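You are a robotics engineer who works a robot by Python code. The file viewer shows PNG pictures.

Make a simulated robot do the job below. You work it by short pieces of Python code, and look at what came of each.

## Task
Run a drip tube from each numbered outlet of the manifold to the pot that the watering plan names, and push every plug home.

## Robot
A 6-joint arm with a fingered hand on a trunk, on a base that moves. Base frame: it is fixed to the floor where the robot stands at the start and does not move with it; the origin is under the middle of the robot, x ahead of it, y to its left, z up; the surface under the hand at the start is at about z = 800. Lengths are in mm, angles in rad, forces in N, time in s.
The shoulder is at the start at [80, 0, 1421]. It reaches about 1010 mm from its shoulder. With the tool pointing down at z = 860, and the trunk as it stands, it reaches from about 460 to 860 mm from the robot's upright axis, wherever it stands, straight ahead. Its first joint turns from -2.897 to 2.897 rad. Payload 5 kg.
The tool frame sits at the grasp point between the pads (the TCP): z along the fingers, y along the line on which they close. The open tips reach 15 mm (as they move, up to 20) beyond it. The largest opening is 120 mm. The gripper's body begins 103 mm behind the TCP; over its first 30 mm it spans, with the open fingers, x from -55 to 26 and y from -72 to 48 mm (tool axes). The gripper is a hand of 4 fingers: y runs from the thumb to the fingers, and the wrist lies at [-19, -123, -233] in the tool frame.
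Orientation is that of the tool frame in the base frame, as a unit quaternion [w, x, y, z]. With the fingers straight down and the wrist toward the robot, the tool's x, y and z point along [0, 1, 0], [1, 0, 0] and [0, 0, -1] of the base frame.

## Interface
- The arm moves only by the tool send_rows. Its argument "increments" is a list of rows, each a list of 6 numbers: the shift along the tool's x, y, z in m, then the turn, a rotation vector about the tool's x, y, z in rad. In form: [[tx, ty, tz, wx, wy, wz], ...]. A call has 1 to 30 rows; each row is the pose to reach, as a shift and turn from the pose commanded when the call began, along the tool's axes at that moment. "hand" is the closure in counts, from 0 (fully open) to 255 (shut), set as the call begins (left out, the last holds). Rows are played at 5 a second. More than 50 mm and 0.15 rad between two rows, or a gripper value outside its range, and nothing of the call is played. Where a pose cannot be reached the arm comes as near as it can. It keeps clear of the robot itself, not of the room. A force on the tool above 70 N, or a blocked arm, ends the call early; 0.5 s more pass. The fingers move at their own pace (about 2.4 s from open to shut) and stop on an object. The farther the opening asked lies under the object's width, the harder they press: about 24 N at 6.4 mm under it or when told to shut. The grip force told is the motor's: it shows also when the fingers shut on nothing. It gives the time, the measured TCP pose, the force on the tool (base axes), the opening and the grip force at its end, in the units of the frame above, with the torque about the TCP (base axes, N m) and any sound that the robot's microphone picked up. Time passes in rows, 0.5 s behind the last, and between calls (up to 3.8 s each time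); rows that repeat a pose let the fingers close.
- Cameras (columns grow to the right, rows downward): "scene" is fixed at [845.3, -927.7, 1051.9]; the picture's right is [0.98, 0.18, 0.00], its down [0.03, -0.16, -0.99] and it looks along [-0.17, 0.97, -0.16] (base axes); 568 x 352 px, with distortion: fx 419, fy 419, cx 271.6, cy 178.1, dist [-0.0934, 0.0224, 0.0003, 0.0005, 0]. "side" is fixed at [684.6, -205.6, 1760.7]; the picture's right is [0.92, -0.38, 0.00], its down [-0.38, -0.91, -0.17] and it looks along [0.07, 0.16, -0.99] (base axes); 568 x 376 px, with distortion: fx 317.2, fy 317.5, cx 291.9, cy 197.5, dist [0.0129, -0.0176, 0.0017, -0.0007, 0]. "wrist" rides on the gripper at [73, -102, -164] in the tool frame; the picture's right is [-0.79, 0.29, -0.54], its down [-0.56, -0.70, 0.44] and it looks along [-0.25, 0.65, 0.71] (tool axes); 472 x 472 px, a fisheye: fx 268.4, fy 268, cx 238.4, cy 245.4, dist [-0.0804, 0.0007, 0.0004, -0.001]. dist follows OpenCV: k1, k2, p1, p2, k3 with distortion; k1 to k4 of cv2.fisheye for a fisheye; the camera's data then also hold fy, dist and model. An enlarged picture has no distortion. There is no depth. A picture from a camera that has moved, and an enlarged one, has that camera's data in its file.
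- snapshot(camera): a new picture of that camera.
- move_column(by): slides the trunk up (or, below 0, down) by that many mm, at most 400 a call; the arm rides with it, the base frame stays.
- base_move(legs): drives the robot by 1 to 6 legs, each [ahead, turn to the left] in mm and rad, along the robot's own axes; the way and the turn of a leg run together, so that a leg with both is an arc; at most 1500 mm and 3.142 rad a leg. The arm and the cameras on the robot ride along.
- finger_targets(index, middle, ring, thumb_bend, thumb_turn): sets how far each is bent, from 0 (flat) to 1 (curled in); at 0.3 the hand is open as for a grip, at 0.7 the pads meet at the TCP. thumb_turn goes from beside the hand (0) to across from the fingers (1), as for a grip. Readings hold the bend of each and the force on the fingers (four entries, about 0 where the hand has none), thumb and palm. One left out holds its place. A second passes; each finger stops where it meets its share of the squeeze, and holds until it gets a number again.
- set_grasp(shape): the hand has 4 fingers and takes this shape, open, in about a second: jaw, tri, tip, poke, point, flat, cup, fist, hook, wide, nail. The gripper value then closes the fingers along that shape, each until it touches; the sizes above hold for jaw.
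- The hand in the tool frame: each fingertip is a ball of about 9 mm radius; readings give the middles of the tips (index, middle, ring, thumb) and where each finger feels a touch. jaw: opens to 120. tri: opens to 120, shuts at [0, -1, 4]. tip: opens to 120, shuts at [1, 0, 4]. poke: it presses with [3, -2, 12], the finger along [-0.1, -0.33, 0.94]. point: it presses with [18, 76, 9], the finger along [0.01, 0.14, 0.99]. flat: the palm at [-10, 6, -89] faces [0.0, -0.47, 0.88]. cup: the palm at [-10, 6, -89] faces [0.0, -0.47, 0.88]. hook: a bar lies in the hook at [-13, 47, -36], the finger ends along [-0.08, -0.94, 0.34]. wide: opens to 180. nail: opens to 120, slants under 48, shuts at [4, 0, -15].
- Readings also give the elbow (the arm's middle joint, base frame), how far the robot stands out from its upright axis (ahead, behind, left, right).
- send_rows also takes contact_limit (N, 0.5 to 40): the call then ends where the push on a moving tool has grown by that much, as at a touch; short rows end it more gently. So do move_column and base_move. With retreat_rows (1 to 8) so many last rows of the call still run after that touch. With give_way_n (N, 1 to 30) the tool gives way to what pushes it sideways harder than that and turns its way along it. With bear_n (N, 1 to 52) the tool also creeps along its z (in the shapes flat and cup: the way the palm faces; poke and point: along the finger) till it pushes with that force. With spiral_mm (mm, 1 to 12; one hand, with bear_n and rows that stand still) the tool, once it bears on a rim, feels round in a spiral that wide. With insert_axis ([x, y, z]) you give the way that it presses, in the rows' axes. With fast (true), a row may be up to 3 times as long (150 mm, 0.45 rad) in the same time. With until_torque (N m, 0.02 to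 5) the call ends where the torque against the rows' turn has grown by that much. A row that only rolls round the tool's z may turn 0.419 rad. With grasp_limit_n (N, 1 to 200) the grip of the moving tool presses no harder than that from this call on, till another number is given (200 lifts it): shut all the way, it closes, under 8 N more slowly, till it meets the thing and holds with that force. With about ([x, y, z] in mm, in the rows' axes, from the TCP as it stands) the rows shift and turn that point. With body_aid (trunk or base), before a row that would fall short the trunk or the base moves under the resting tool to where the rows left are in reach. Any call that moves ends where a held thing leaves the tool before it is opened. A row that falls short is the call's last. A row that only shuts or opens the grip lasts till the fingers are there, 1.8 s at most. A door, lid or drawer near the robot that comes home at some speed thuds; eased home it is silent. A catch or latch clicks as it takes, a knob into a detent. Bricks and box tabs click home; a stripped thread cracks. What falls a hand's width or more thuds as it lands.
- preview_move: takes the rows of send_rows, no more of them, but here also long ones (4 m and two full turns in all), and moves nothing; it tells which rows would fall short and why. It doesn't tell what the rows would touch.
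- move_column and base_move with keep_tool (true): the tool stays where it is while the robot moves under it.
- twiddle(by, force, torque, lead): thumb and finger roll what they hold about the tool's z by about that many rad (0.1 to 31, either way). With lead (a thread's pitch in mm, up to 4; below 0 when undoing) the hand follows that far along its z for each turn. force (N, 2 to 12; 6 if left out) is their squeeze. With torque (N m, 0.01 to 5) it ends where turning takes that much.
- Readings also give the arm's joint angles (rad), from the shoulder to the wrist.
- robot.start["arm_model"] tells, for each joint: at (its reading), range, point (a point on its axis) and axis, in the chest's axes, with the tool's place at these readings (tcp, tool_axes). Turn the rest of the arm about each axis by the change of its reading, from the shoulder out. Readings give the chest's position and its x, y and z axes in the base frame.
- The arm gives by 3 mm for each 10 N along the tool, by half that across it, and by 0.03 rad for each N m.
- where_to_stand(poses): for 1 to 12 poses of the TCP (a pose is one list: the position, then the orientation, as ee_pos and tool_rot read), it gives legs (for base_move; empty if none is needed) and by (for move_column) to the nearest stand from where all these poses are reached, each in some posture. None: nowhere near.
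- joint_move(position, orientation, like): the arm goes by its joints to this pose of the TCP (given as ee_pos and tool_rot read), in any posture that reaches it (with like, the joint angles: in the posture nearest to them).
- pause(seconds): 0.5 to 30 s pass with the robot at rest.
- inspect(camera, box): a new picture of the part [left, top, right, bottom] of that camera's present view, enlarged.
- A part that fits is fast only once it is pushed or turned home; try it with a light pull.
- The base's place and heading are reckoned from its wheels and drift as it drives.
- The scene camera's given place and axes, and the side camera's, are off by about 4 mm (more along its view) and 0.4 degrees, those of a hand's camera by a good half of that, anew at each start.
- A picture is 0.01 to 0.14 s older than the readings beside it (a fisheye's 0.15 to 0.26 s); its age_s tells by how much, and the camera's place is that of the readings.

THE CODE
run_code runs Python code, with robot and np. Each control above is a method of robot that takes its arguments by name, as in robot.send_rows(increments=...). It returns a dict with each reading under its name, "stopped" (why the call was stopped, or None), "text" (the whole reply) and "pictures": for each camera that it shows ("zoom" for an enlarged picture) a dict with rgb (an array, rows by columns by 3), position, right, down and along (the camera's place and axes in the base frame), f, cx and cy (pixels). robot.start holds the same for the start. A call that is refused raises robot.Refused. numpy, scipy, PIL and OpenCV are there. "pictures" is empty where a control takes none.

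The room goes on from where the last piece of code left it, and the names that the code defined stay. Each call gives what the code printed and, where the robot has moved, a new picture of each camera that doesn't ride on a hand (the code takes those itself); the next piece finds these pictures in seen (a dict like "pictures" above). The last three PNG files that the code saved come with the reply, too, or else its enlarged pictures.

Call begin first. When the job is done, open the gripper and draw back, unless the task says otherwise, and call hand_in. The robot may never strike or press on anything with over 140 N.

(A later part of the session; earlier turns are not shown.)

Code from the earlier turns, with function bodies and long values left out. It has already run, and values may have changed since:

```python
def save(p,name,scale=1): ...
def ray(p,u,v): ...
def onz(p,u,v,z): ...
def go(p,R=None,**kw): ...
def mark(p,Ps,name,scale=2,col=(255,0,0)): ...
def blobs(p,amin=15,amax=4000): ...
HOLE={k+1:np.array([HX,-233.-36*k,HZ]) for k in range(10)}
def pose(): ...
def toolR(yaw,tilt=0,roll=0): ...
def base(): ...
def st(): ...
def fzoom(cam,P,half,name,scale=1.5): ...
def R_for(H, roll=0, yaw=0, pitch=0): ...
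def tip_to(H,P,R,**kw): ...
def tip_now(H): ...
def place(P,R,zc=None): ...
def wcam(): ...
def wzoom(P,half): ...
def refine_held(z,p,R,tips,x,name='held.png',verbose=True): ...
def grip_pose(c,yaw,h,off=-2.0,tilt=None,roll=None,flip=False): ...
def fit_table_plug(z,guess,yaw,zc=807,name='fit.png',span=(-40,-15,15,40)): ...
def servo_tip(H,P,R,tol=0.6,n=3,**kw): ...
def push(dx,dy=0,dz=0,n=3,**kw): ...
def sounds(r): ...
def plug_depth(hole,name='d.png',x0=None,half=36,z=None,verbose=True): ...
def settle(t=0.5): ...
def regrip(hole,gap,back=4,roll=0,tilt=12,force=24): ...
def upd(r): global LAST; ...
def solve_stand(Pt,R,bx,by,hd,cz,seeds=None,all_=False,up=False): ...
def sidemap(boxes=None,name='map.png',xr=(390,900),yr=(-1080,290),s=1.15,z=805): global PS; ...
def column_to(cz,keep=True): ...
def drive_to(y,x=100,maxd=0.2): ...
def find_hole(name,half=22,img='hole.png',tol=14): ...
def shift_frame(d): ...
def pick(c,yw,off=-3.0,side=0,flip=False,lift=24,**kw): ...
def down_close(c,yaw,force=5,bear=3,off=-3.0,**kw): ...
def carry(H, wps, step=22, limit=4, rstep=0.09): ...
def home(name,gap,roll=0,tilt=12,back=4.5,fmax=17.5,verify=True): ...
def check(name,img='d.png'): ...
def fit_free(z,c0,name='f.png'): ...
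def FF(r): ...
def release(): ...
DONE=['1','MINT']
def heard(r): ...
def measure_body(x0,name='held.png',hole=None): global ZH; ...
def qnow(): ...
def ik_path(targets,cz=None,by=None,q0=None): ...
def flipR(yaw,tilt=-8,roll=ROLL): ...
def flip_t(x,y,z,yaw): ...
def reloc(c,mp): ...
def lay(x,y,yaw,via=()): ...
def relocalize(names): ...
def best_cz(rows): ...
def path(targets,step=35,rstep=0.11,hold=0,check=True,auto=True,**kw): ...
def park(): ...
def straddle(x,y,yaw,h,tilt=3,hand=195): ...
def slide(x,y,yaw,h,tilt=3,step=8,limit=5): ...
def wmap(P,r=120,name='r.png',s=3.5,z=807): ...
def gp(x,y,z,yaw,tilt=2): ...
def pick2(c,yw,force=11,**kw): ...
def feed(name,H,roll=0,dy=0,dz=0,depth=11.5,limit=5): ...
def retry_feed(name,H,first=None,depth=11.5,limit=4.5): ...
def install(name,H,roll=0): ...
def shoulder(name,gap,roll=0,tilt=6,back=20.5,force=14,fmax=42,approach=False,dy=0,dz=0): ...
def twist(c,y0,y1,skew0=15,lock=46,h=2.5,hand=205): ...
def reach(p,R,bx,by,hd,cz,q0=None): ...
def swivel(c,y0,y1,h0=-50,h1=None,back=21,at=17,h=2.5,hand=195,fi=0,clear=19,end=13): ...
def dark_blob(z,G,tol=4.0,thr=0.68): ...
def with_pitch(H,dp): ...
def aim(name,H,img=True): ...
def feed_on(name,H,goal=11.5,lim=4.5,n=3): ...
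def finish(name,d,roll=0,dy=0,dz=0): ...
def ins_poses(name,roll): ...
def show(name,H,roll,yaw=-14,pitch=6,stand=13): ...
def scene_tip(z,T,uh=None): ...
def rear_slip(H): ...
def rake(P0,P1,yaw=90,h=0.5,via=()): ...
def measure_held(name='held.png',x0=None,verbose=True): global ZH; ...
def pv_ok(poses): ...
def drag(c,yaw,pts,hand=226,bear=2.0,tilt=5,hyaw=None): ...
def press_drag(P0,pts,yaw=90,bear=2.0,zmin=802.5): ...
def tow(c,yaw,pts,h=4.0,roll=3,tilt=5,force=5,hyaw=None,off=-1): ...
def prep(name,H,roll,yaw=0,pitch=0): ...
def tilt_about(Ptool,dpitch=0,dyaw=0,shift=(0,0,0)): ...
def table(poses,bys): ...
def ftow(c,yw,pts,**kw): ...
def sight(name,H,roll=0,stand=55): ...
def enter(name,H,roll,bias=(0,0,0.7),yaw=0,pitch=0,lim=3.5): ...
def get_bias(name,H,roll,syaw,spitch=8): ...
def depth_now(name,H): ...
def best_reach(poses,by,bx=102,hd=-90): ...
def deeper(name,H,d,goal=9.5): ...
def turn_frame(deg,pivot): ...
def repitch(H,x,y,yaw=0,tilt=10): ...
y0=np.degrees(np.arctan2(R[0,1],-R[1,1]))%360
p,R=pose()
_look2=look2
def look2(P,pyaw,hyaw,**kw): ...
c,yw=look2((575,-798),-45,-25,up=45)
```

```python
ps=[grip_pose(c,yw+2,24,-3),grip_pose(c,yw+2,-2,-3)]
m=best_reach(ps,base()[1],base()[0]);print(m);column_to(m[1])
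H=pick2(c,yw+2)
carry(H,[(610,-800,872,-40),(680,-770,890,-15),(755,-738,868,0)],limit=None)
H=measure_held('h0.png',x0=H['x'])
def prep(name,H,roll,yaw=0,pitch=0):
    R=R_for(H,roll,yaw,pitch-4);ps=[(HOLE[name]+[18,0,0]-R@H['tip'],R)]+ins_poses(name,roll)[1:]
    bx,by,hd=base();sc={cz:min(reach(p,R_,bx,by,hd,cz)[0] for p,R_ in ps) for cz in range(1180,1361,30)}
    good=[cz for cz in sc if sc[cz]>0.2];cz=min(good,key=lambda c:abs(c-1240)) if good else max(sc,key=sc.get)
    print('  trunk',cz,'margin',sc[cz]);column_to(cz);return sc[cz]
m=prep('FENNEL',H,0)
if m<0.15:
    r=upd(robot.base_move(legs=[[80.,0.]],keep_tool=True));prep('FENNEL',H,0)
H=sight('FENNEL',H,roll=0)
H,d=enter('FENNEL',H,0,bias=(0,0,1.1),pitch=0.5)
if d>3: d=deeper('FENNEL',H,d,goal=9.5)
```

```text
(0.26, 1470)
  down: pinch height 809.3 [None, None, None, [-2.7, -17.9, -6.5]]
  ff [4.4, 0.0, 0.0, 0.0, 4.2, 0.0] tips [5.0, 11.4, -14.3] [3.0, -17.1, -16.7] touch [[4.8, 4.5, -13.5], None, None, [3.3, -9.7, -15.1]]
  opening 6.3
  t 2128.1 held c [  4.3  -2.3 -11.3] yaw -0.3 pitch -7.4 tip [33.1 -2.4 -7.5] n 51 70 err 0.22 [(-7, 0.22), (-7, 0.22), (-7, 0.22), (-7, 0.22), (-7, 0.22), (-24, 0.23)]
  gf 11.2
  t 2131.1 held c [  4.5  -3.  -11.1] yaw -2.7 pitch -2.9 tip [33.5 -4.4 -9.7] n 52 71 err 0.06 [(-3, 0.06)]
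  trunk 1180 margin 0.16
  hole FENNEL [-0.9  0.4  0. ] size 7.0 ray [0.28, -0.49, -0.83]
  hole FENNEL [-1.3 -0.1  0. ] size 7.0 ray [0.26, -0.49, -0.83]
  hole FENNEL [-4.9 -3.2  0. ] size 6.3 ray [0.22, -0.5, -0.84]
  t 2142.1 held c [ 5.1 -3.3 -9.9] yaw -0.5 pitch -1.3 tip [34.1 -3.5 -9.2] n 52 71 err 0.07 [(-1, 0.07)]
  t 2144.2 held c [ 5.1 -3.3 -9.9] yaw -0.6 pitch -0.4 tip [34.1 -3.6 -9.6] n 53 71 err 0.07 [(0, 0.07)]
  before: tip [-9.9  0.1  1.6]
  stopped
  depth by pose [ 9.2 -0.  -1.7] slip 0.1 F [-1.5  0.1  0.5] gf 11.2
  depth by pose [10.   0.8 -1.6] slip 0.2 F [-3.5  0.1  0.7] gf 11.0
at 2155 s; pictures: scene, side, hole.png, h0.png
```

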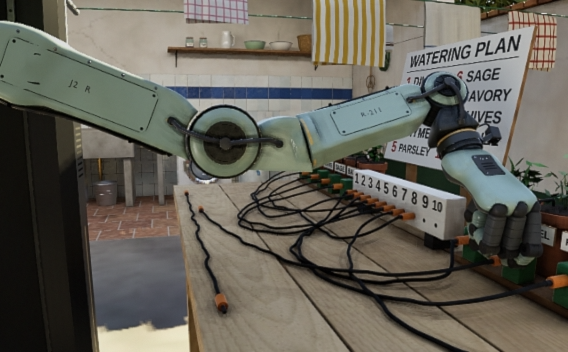

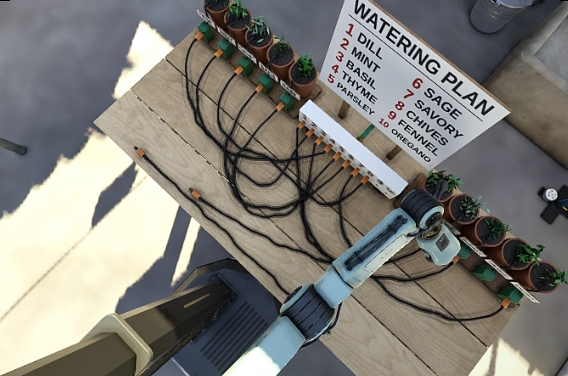

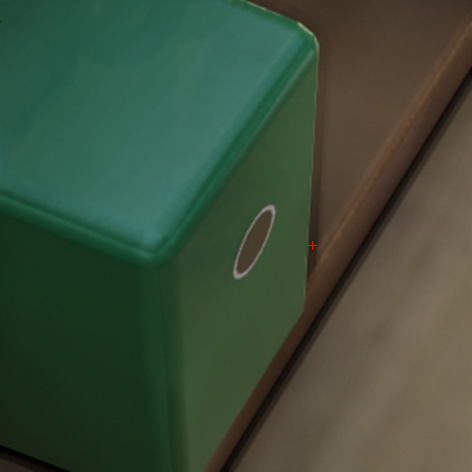

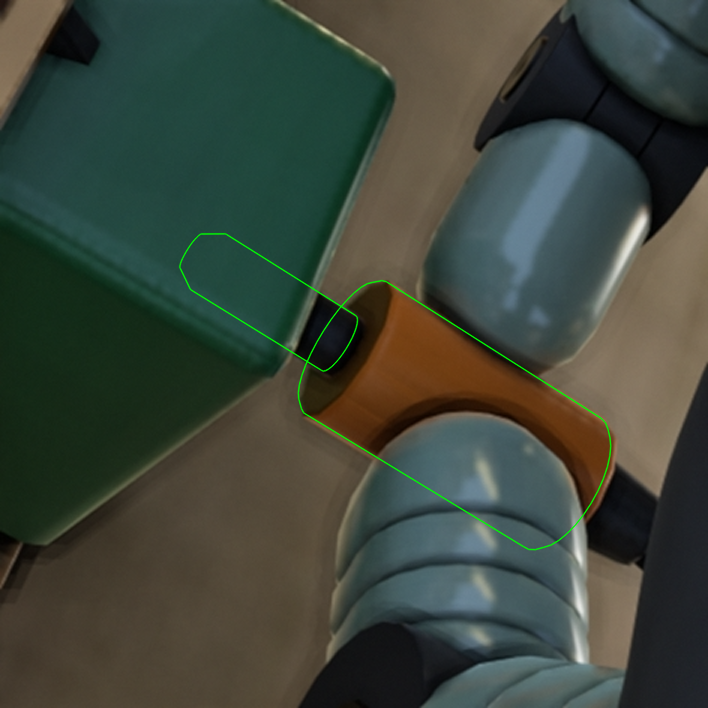

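```python
shift_frame(np.array([1.3,1.1,0]))
def sight(name,H,roll=0,stand=55):
    R=R_for(H,roll,0,max(12,18+H['x'][4]));tip_to(H,HOLE[name]-[stand+6,0,-3],R,step=18,rstep=0.08);Ps=[]
    for i in range(3):
        if i: push(2,n=1)
        settle(0.5);Ps.append(find_hole(name,img='hole.png' if i==2 else None))
    Ps=np.array(Ps);md=np.median(Ps,0);Ps=Ps[np.linalg.norm(Ps-md,axis=1)<2.5]
    shift_frame(np.mean(Ps,0)-HOLE[name])
    return measure_held('h0.png',x0=H['x'])
r=push(1.5,0,0.2,n=1);settle(0.5);d=depth_now('FENNEL',H)
ok=finish('FENNEL',d,0,dy=0,dz=-0.5)
if 'FENNEL' in DONE: park();M=sidemap()
```

```text
depth by pose [ 8.7 -1.8  0.3] slip 0.2 F [-2.8 -0.5  0.4] gf 11.3
  regrip open 0.0 at [-0.3 -0.1  0.5] F [-0.7 -0.3  0.2]
   ff [8.5, 0.0, 0.0, 0.0, 8.0, 0.0] [5.1, 7.5, -14.5] [0.6, -12.0, -16.5] [[5.5, 0.3, -13.6], None, None, [3.0, -5.0, -13.1]] F [-13.5  -1.1   1.3]
  >> heard: snap
  push -0.5:6 1.4:9 0.3:12 3.5:14 4.6:14 8.0:10* 10.1:15 lat [-0.9  0.5] snap True
gap 0.3 [0.6 0.1 0.4 1.8]
DONE ['1', 'MINT', 'THYME', 2, 'CHIVES', 'BASIL', 3, 4, 'DILL', 5, 'PARSLEY', 'SAGE', 6, 7, 8, 'SAVORY', 'FENNEL']
[(473, -146, 91, 289), (450, -672, 89, 283), (448, 85, 90, 305)]
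at 2180 s; pictures: scene, side, h0.png, d.png, map.png
```

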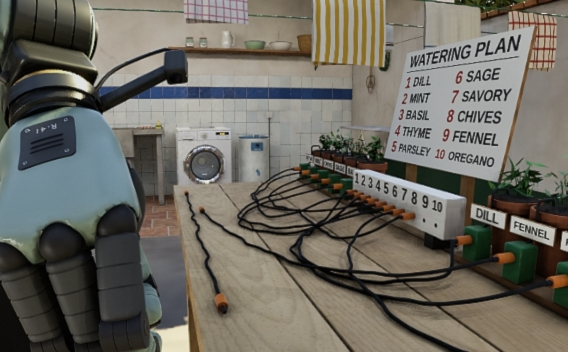

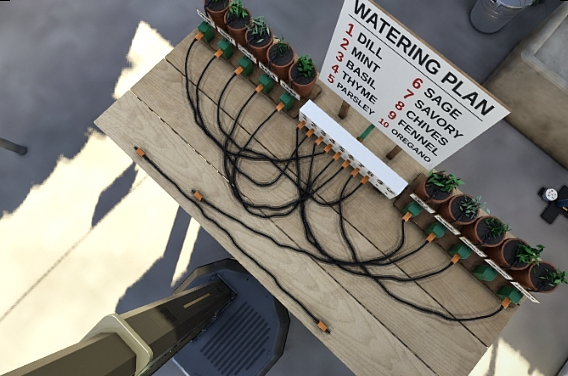

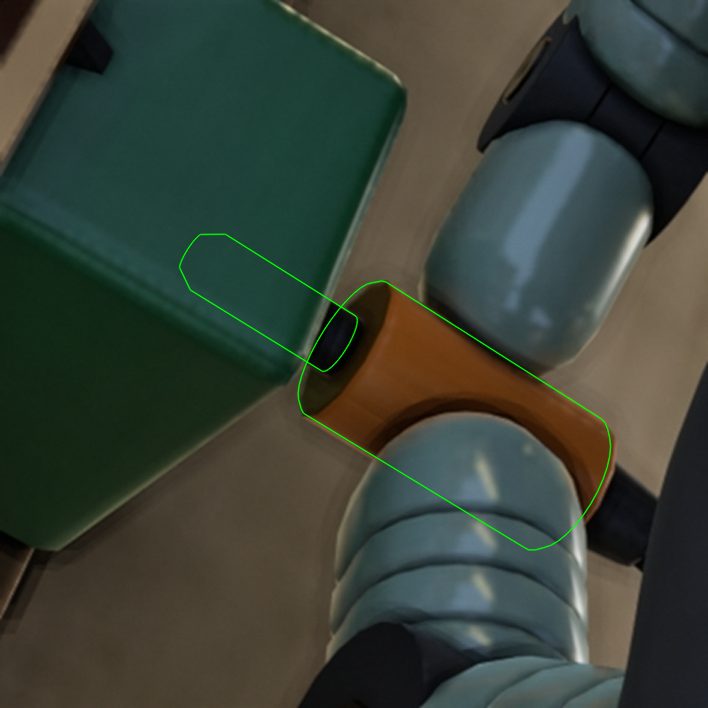

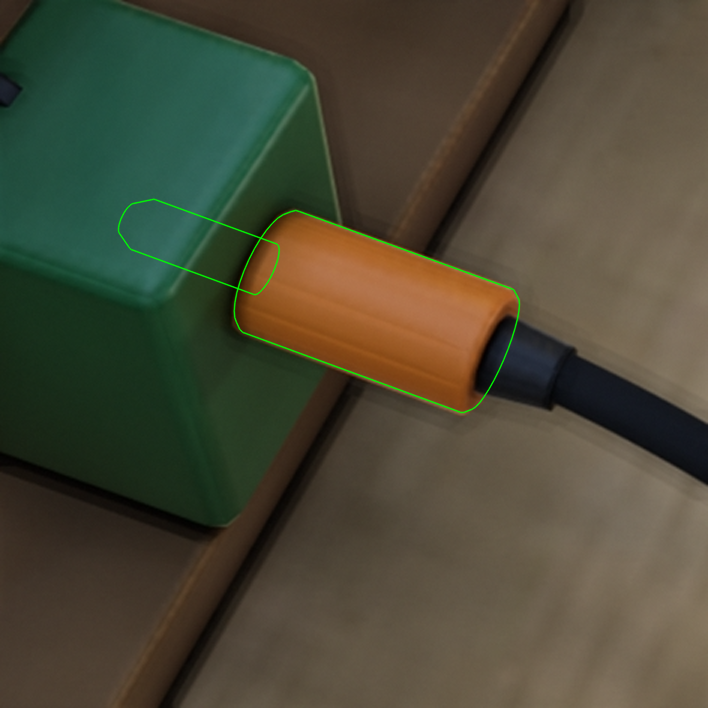

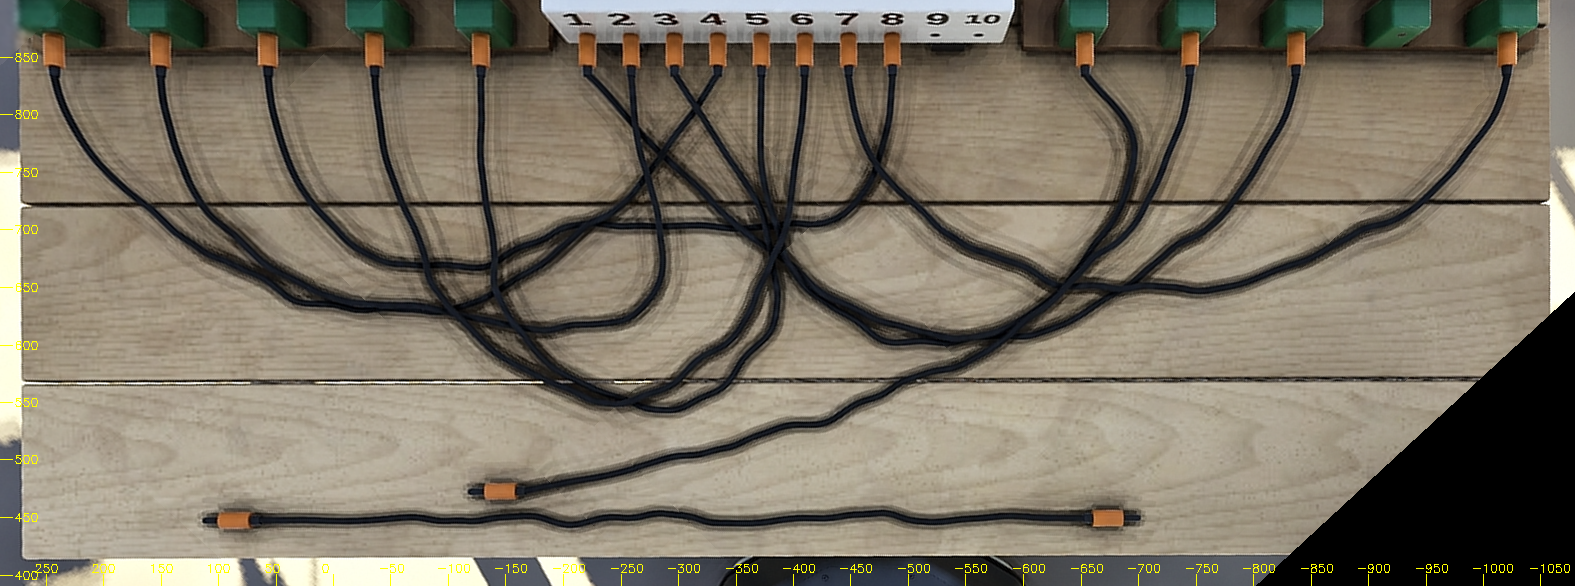

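```python
path([(np.array([500,-800,910.]),toolR(45,10))],step=45,rstep=0.13);column_to(1450)
c,yw=look2((450,-672),-90,85,up=45)
ftow(c,yw,[(475,-740,-82),(510,-830,-70),(555,-885,-48),(600,-897,-26)],h=2.5)
c,yw=look2((595,-905),-45,-20,up=45)
```

```text
plug [ 447.8 -677.6  807. ] yaw -89.5 err 0.10
  down h 2.5 False None [-0.2  0.1 -0.8]
  ff [4.5, 0.1, 0.0, 0.1, 4.3, 0.0] tips [4.7, 11.5, -13.6] [3.0, -16.6, -16.5] touch [[2.2, 4.3, -8.8], None, None, [2.1, -9.0, -11.0]]
  opening 6.4
  trunk -> 1380
  towed [-0.7  0.1  3.6] None 7.5
plug [ 596.9 -902.7  807. ] yaw -49.4 err 0.18
at 2217 s; pictures: scene, side, z0.png, z1.png, fit.png
```

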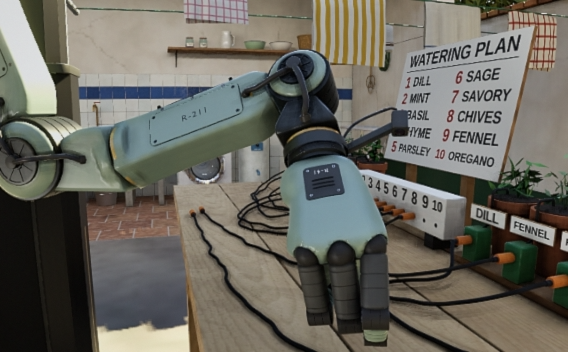

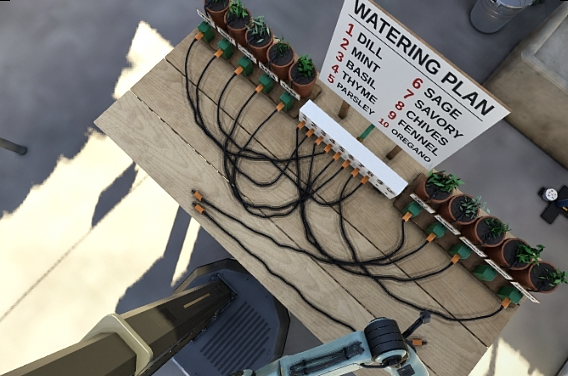

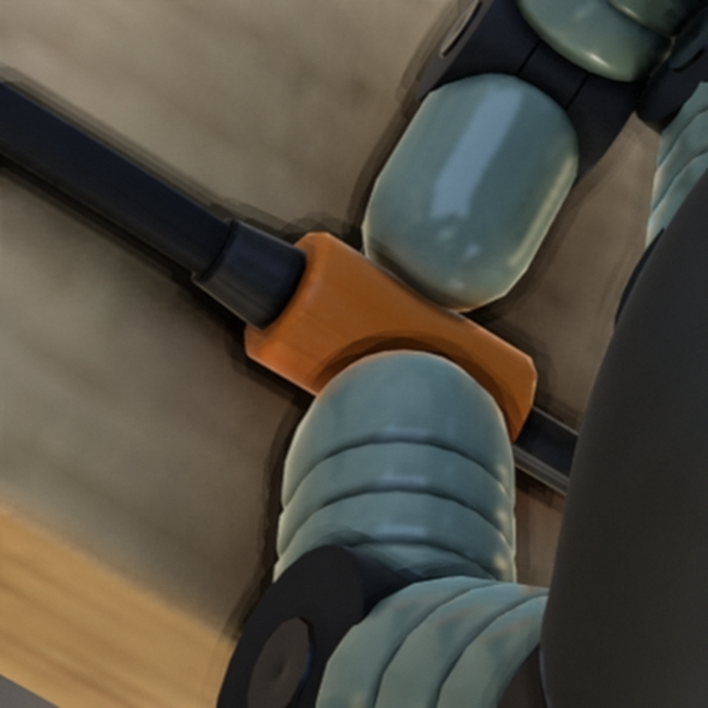

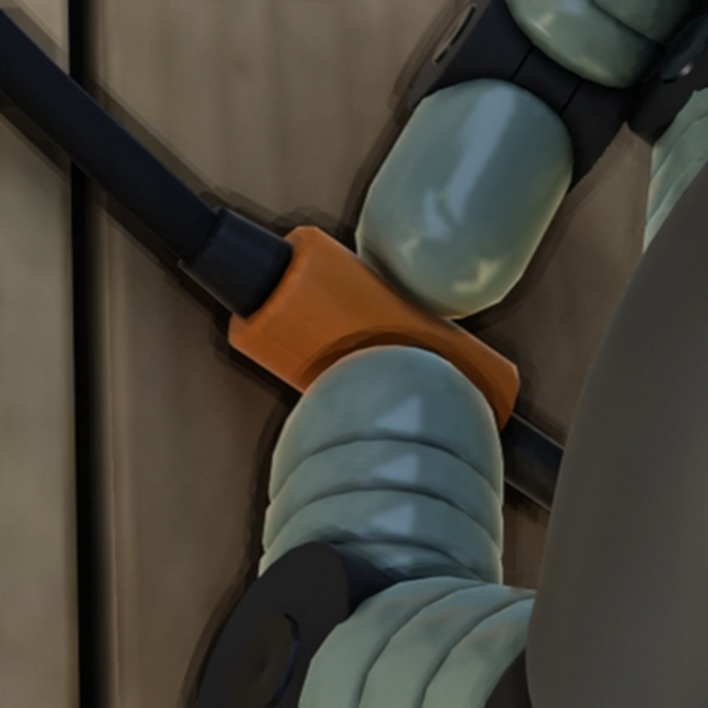

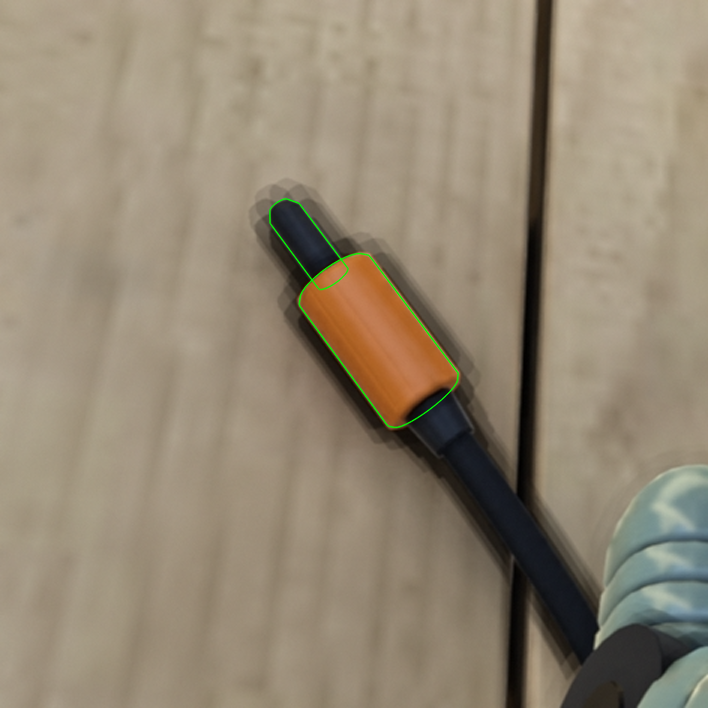

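```python
ps=[grip_pose(c,yw+1,24,-3),grip_pose(c,yw+1,-2,-3)]
m=best_reach(ps,base()[1],base()[0]);print(m);column_to(m[1])
H=pick2(c,yw+1,tilt=9)
carry(H,[(625,-915,868,-35),(680,-925,880,-12)],limit=None)
r=upd(robot.base_move(legs=[[210.,0.]],keep_tool=True));print(base());column_to(1300)
carry(H,[(745,-918,868,0)],limit=None)
H=measure_held('h0.png',x0=H['x'])
m=prep('OREGANO',H,0);settle(0.5)
P=find_hole('OREGANO',half=30,tol=18);shift_frame(P-HOLE['OREGANO'])
```

```text
(0.33, 1425)
  down: pinch height 810.2 [None, None, None, [-2.6, -21.7, -6.9]]
  ff [3.9, 0.0, 0.0, 0.1, 4.0, 0.0] tips [5.1, 12.2, -14.9] [3.3, -16.0, -16.6] touch [[5.1, 5.2, -13.5], None, None, [3.1, -9.3, -15.5]]
  opening 7.9
  t 2228.9 held c [  6.6  -2.  -10.5] yaw 0.4 pitch -9.7 tip [35.2 -1.7 -5.6] n 50 69 err 0.25 [(-10, 0.25), (-10, 0.25), (-10, 0.25), (-10, 0.25), (-10, 0.25), (-20, 0.27)]
  gf 11.4
(np.float64(97.64385138509691), np.float64(-680.7389526023554), np.float64(-90.48813014399504))
  t 2240.0 held c [ 6.7 -1.6 -9.4] yaw -0.2 pitch -3.5 tip [35.7 -1.7 -7.7] n 55 70 err 0.08 [(-3, 0.08)]
  trunk 1240 margin 0.23
  hole OREGANO [-6.5  3.1  0. ] size 8.1 ray [0.3, -0.44, -0.85]
at 2243 s; pictures: scene, side, h0.png, hole.png
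```

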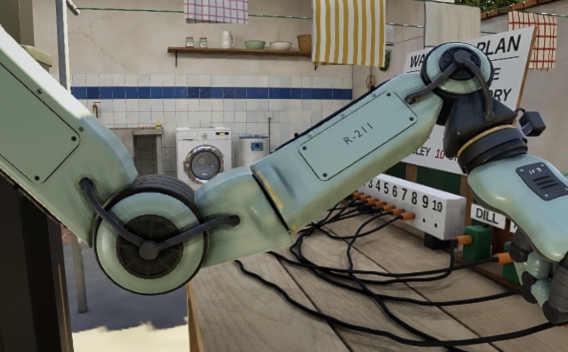

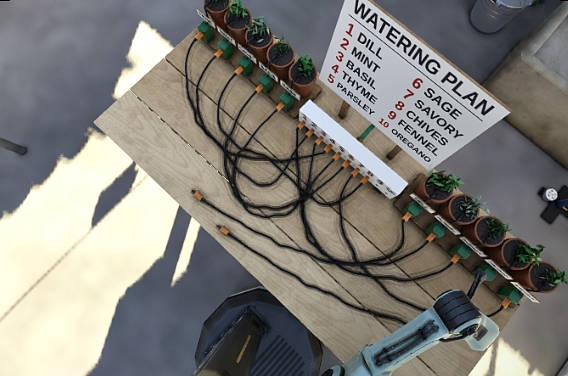

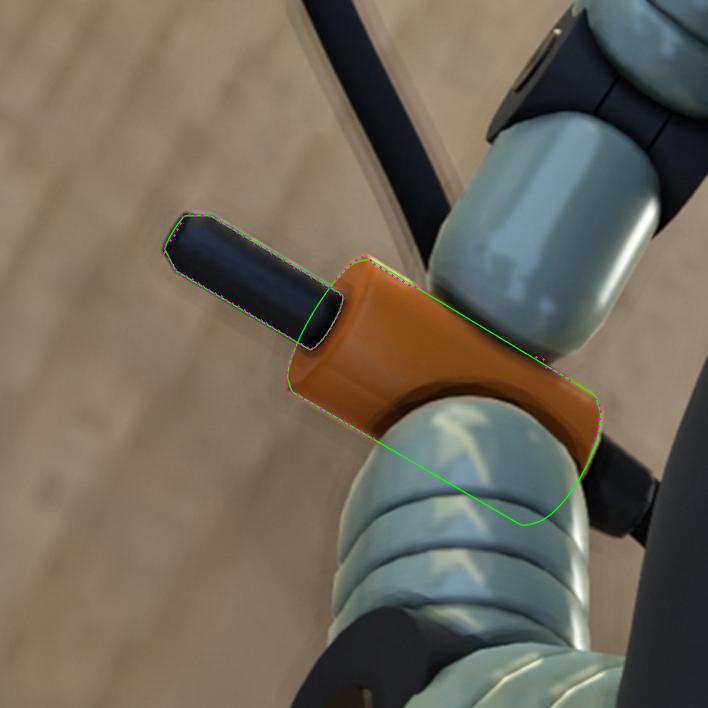

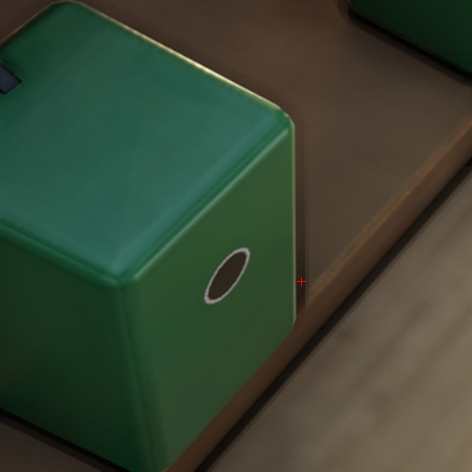

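```python
def find_hole(name,half=22,img='hole.png',tol=14):
    G=HOLE[name];z=wzoom(G,half);best=None;sc=((G-z['position'])@z['along'])/z['f']
    for b in blobs(z,40,9000):
        o,d=ray(z,*b['uv']);dist=np.linalg.norm(np.cross(G-o,d));size=b['ax'][1]*sc
        if dist<tol and 5<size<10.5 and b['ax'][0]*sc>1.3 and (best is None or dist<best[0]): best=(dist,b,size)
    if best is None: mark(z,[G],img,1);raise RuntimeError('hole not seen')
    P=onz(z,*best[1]['uv'],G[2])
    if img: save(mark(z,[P],None,1),img)
    print('  hole',name,P-G,'size %.1f x %.1f'%(best[2],best[1]['ax'][0]*sc))
    return P
P=find_hole('OREGANO',half=30,tol=18,img='hole0.png');shift_frame(P-HOLE['OREGANO'])
H=sight('OREGANO',H,roll=0)
```

```text
hole OREGANO [7.2 4.1 0. ] size 7.5 x 2.5
  hole OREGANO [ 1.3 -0.6  0. ] size 7.1 x 2.6
  hole OREGANO [-0.3  0.2  0. ] size 7.2 x 2.5
  hole OREGANO [-0.1 -0.6  0. ] size 7.1 x 2.4
  t 2247.1 held c [ 7.2 -2.  -9.9] yaw -1.3 pitch -4.0 tip [36.1 -2.6 -7.8] n 50 70 err 0.07 [(-4, 0.07)]
at 2247 s; pictures: scene, side, hole0.png, hole.png, h0.png
```

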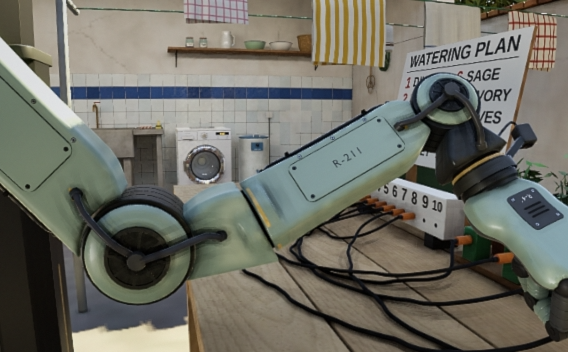

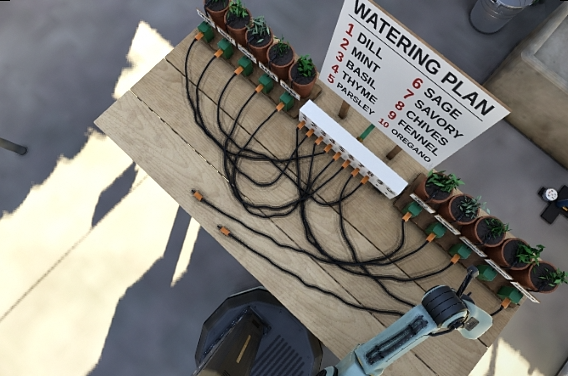

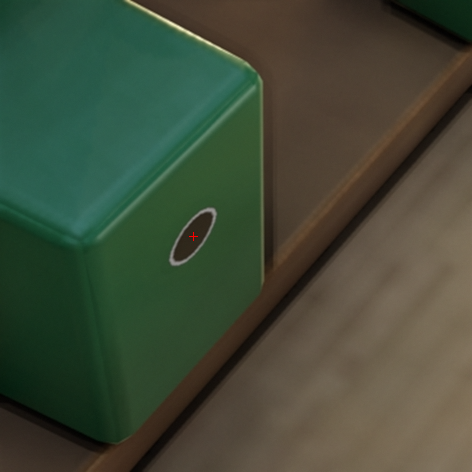

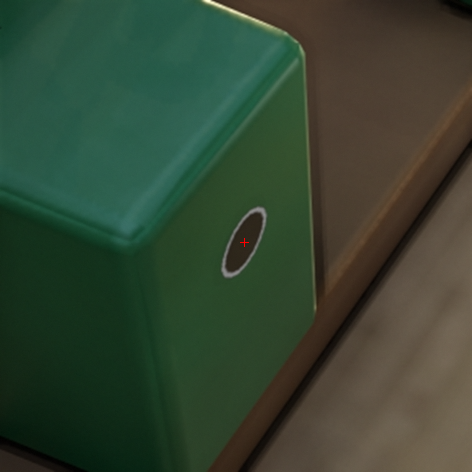

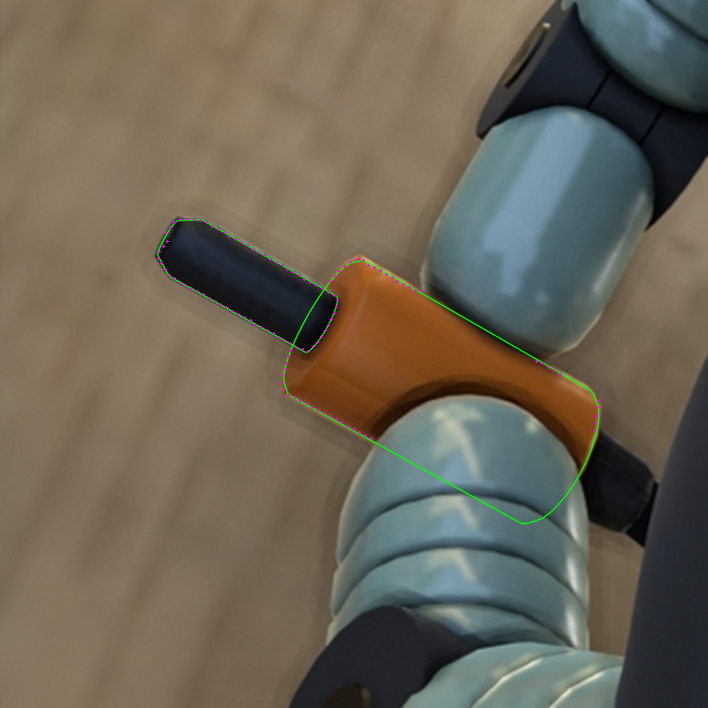

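```python
H,d=enter('OREGANO',H,0,bias=(0,0,1.0),pitch=0.5)
if d>3: d=deeper('OREGANO',H,d,goal=10)
```

```text
t 2249.5 held c [ 7.2 -2.  -9.9] yaw -1.4 pitch -3.8 tip [36.2 -2.7 -8. ] n 53 70 err 0.09 [(-4, 0.09)]
  before: tip [-9.4 -0.2  0. ]
  stopped
  depth by pose [ 0.9 -1.4 -1.1] slip -0.7 F [-1.6 -0.1  0. ] gf 10.9
at 2257 s; pictures: scene, side, h0.png
```

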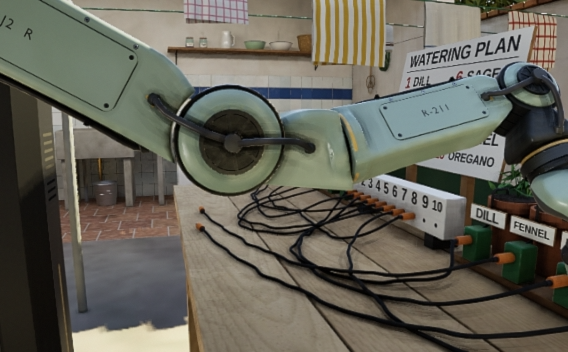

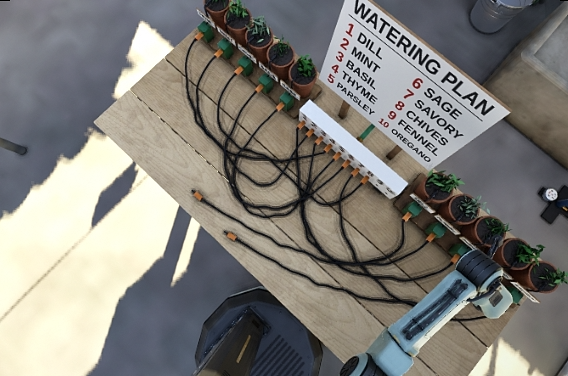

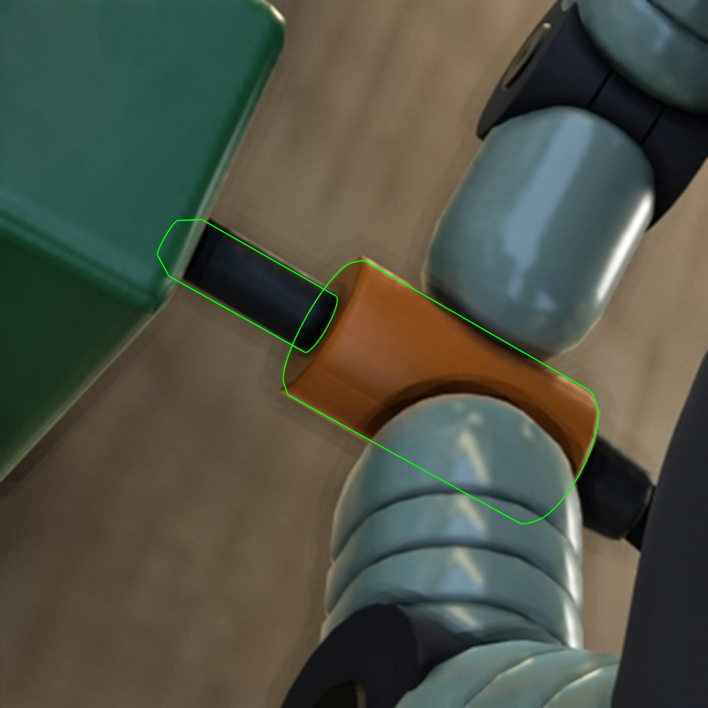

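```python
cur=np.zeros(2)
for o in ([0.9,1.6],[-0.9,-1.6],[1.6,3.0],[-1.6,-3.0]):
    o=np.array(o);push(-4,n=2);push(0,*(o-cur),n=2);cur=o
    r=push(12,n=12,contact_limit=3.0);settle(0.5);print(o,end=' ');d=depth_now('OREGANO',H)
    if d>3.3: break
if d>3.3: d=deeper('OREGANO',H,d,goal=10)
```

```text
[0.9 1.6]   depth by pose [5.5 0.5 0.5] slip -0.5 F [-0.5  0.1  0.1] gf 10.9
  depth by pose [ 9.9 -0.7  0.9] slip 0.2 F [-3.   0.3 -0.2] gf 11.1
at 2266 s; pictures: scene, side, h0.png
```

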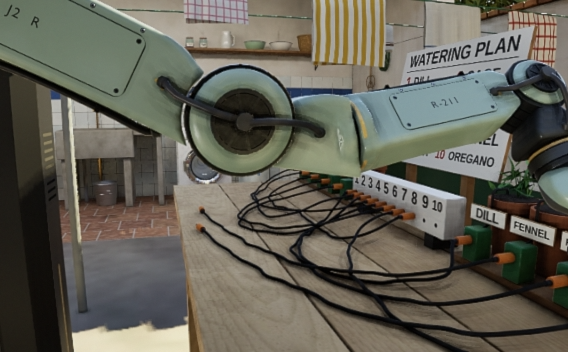

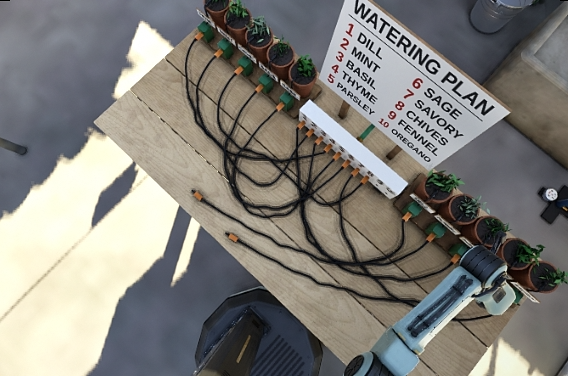

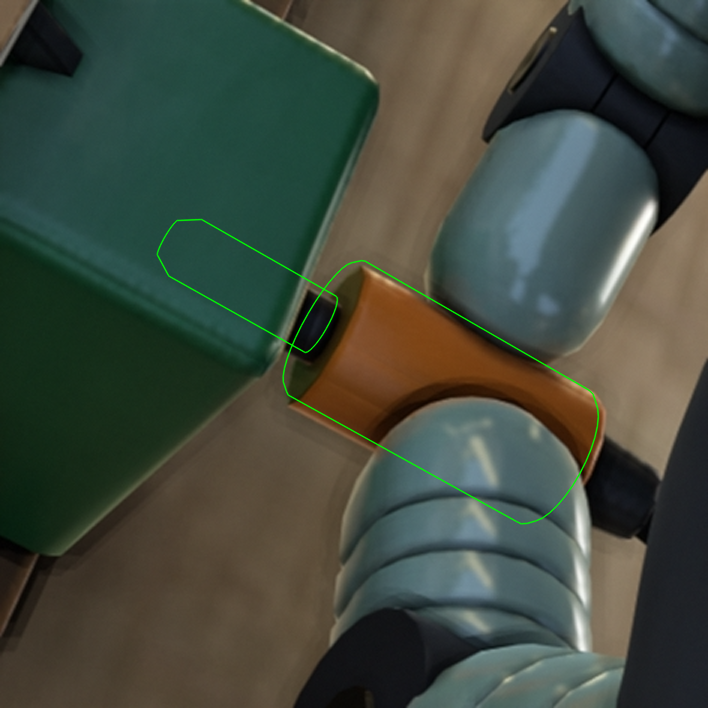

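```python
ok=finish('OREGANO',d,0,dy=0,dz=0.2)
if 'OREGANO' in DONE:
    go([720,-920,930],toolR(10,20));column_to(1380);go([600,-920,980],toolR(25,15))
    drive_to(-180);park();M=sidemap();st()
```

```text
regrip open 0.4 at [-1.1  0.3  0.4] F [-0.5 -0.4  0.1]
   ff [10.3, 0.0, 0.1, 0.1, 8.9, 0.0] [4.9, 7.6, -14.4] [2.3, -11.6, -16.6] [[5.5, 2.2, -13.6], None, None, [3.1, -5.2, -14.0]] F [-10.5  -0.9   1.1]
  >> heard: snap
  push 0.8:6 3.5:8 4.1:10 5.3:12 8.3:11 9.4:10* 11.2:15 lat [0.2 0.4] snap True
gap -0.3 [0.5 0.3 0.9 1.8]
DONE ['1', 'MINT', 'THYME', 2, 'CHIVES', 'BASIL', 3, 4, 'DILL', 5, 'PARSLEY', 'SAGE', 6, 7, 8, 'SAVORY', 'FENNEL', 'OREGANO']
base [  97.2 -185.7  -90.1]
[(473, -146, 89, 296), (456, -318, 104, 282)]
t 2296 tcp [ 368.1 -747.4  899.2] yaw -0.1 tilt 14.7 F [-0.2 -0.2 -0.4] open 22.4 gf 0.1 q [-0.49, 0.2, 2.06, -0.1, -1.59, 0.54] base 97 -186 -90.1 cz 1322.8
at 2296 s; pictures: scene, side, d.png, map.png
```

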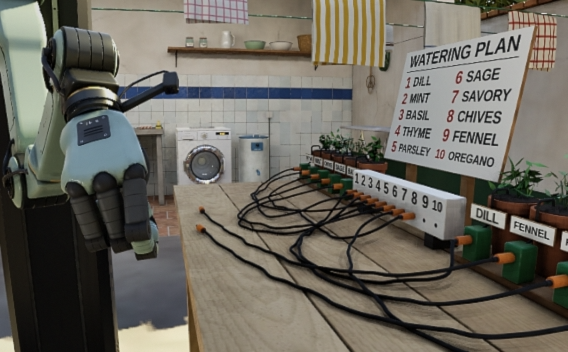

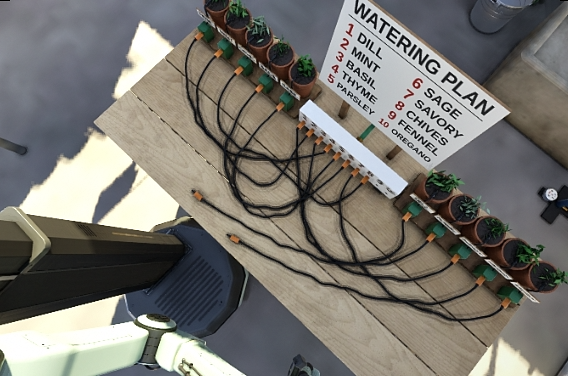

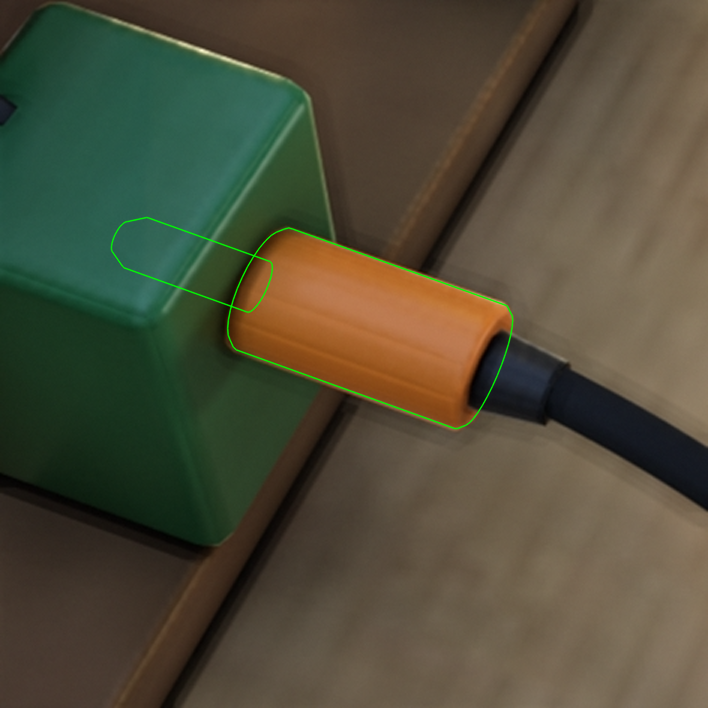

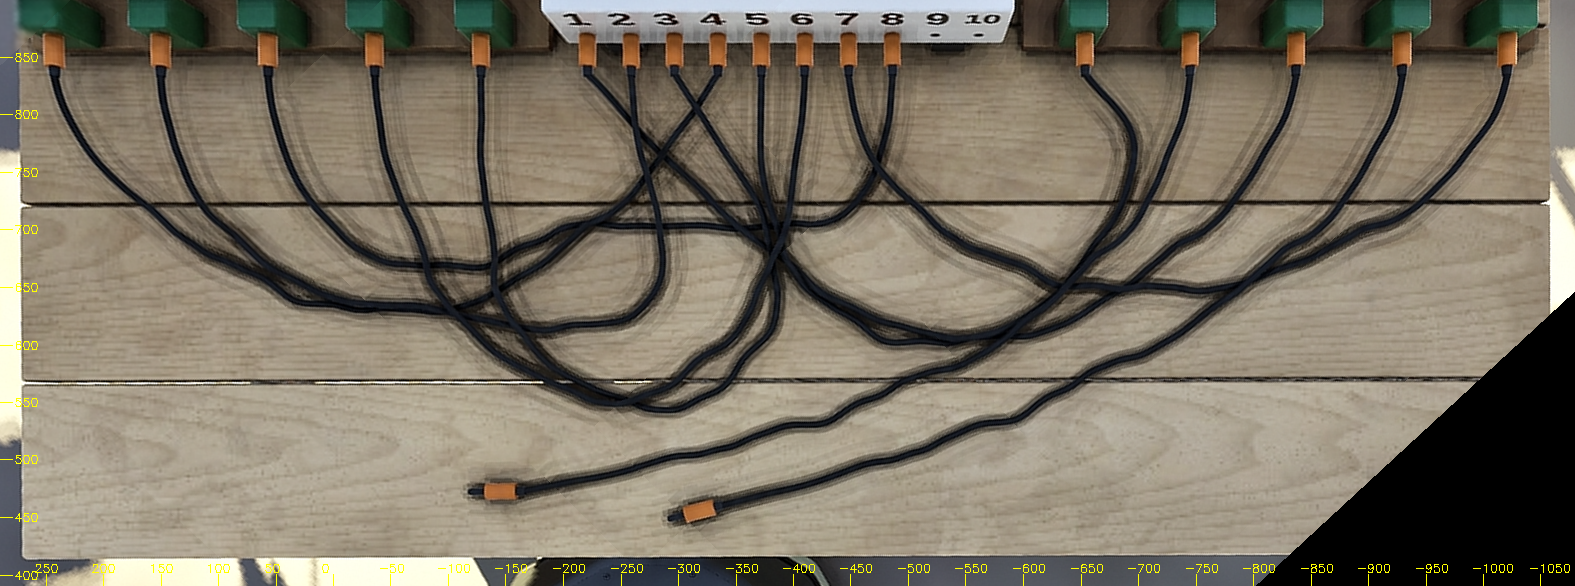

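```python
path([(np.array([480,-450,910.]),toolR(45,10))],step=45,rstep=0.13);column_to(1450)
c,yw=look2((473,-146),90,85,up=45);c=reloc(c,(473,-147))
H=pick2(c,yw,tilt=9)
carry(H,[(480,-165,890,85),(540,-270,995,62),(630,-380,1030,35)],limit=None)
r=upd(robot.base_move(legs=[[190.,0.]],keep_tool=True));print(base())
carry(H,[(700,-470,1010,15)],limit=None);settle(0.5)
H=measure_held('h0.png',x0=H['x'])
```

```text
plug [ 469.8 -157.8  807. ] yaw 91.1 err 0.15
  down: pinch height 810.1 [None, None, None, [-3.2, -22.7, -6.5]]
  ff [4.2, 0.1, 0.1, 0.0, 4.4, 0.0] tips [5.2, 11.6, -14.5] [2.9, -17.1, -16.5] touch [[3.3, 5.0, -12.4], None, None, [4.9, -9.1, -15.0]]
  opening 8.0
  t 2312.7 held c [  5.3  -2.2 -11.4] yaw -8.0 pitch -8.2 tip [33.8 -6.2 -7.2] n 53 69 err 0.09 [(-8, 0.09), (-8, 0.1), (-8, 0.09), (-8, 0.09), (-28, 0.16)]
  gf 10.9
(np.float64(104.64761362602525), np.float64(-359.96705507888436), np.float64(-89.6286934512988))
  t 2324.0 held c [  6.2  -3.2 -10.1] yaw -1.4 pitch 1.4 tip [ 35.2  -4.  -10.8] n 48 71 err 0.09 [(1, 0.09), (1, 0.09), (1, 0.09), (1, 0.09), (1, 0.09)]
at 2324 s; pictures: scene, side, fit.png, h0.png
```

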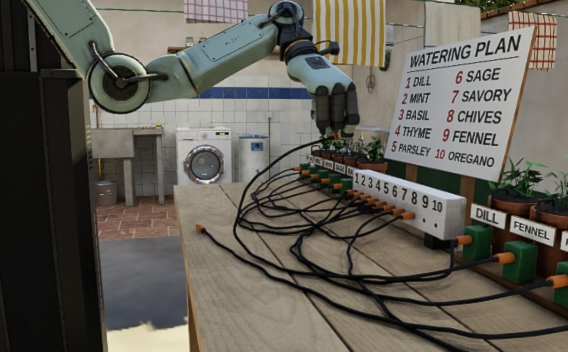

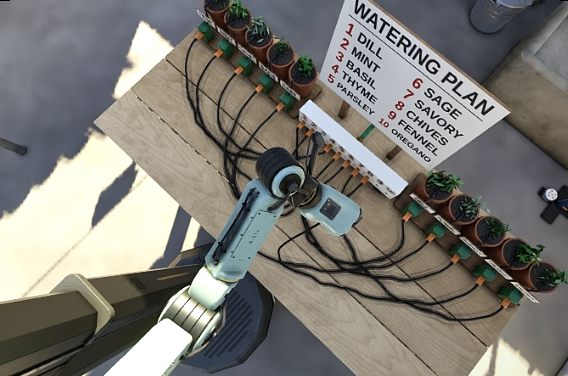

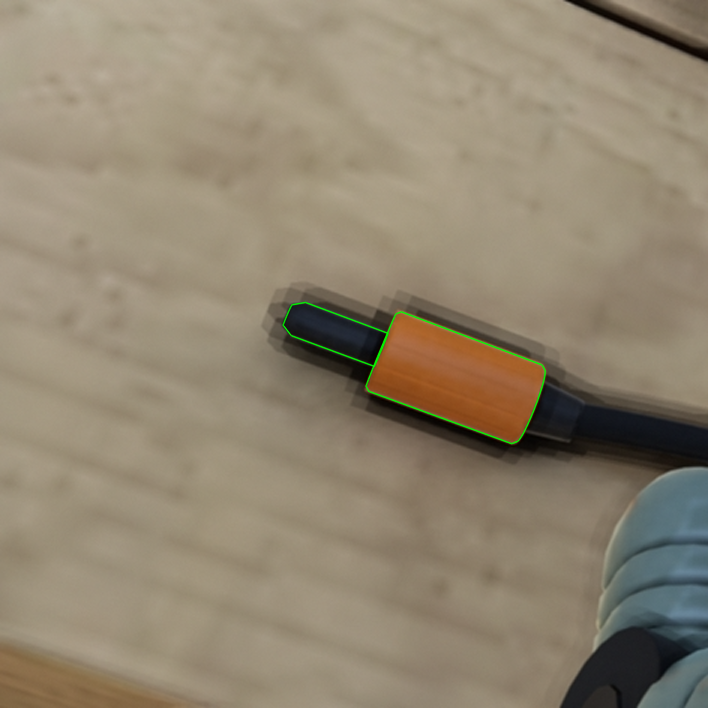

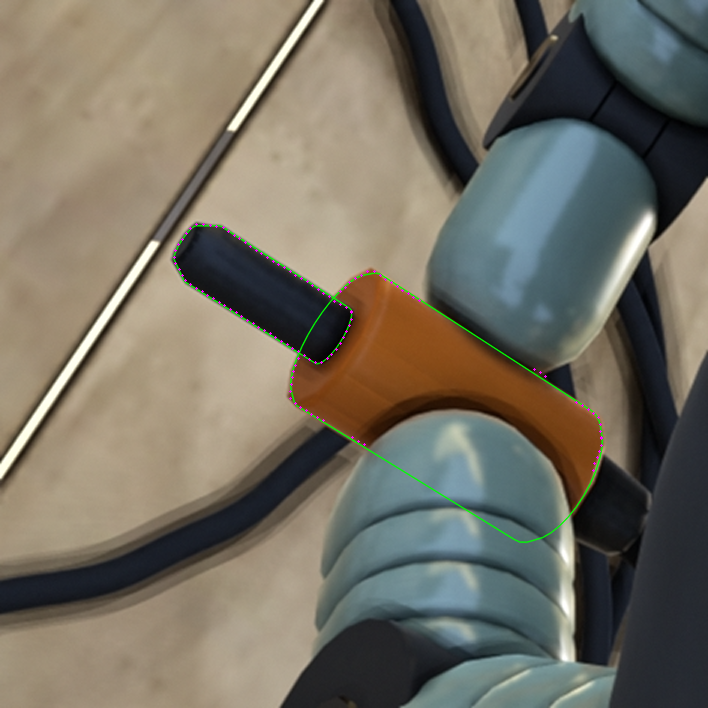

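```python
carry(H,[(765,-540,975,0)],limit=None);column_to(1330)
carry(H,[(782,-560,910,0)],limit=None);settle(0.5);fzoom('scene',[600,-480,830],130,'s0.png',1)
column_to(1255)
settle(0.5);P=find_hole(10,half=28,tol=17);shift_frame(P-HOLE[10]);print(base())
```

```text
Traceback (most recent call last):
  File "code202", line 4, in <module>
    settle(0.5);P=find_hole(10,half=28,tol=17);shift_frame(P-HOLE[10]);print(base())
                  ~~~~~~~~~^^^^^^^^^^^^^^^^^^^
  File "code197", line 6, in find_hole
    if best is None: mark(z,[G],img,1);raise RuntimeError('hole not seen')
                                       ^^^^^^^^^^^^^^^^^^^^^^^^^^^^^^^^^^^
RuntimeError: hole not seen
at 2333 s; pictures: scene, side, s0.png, hole.png
```

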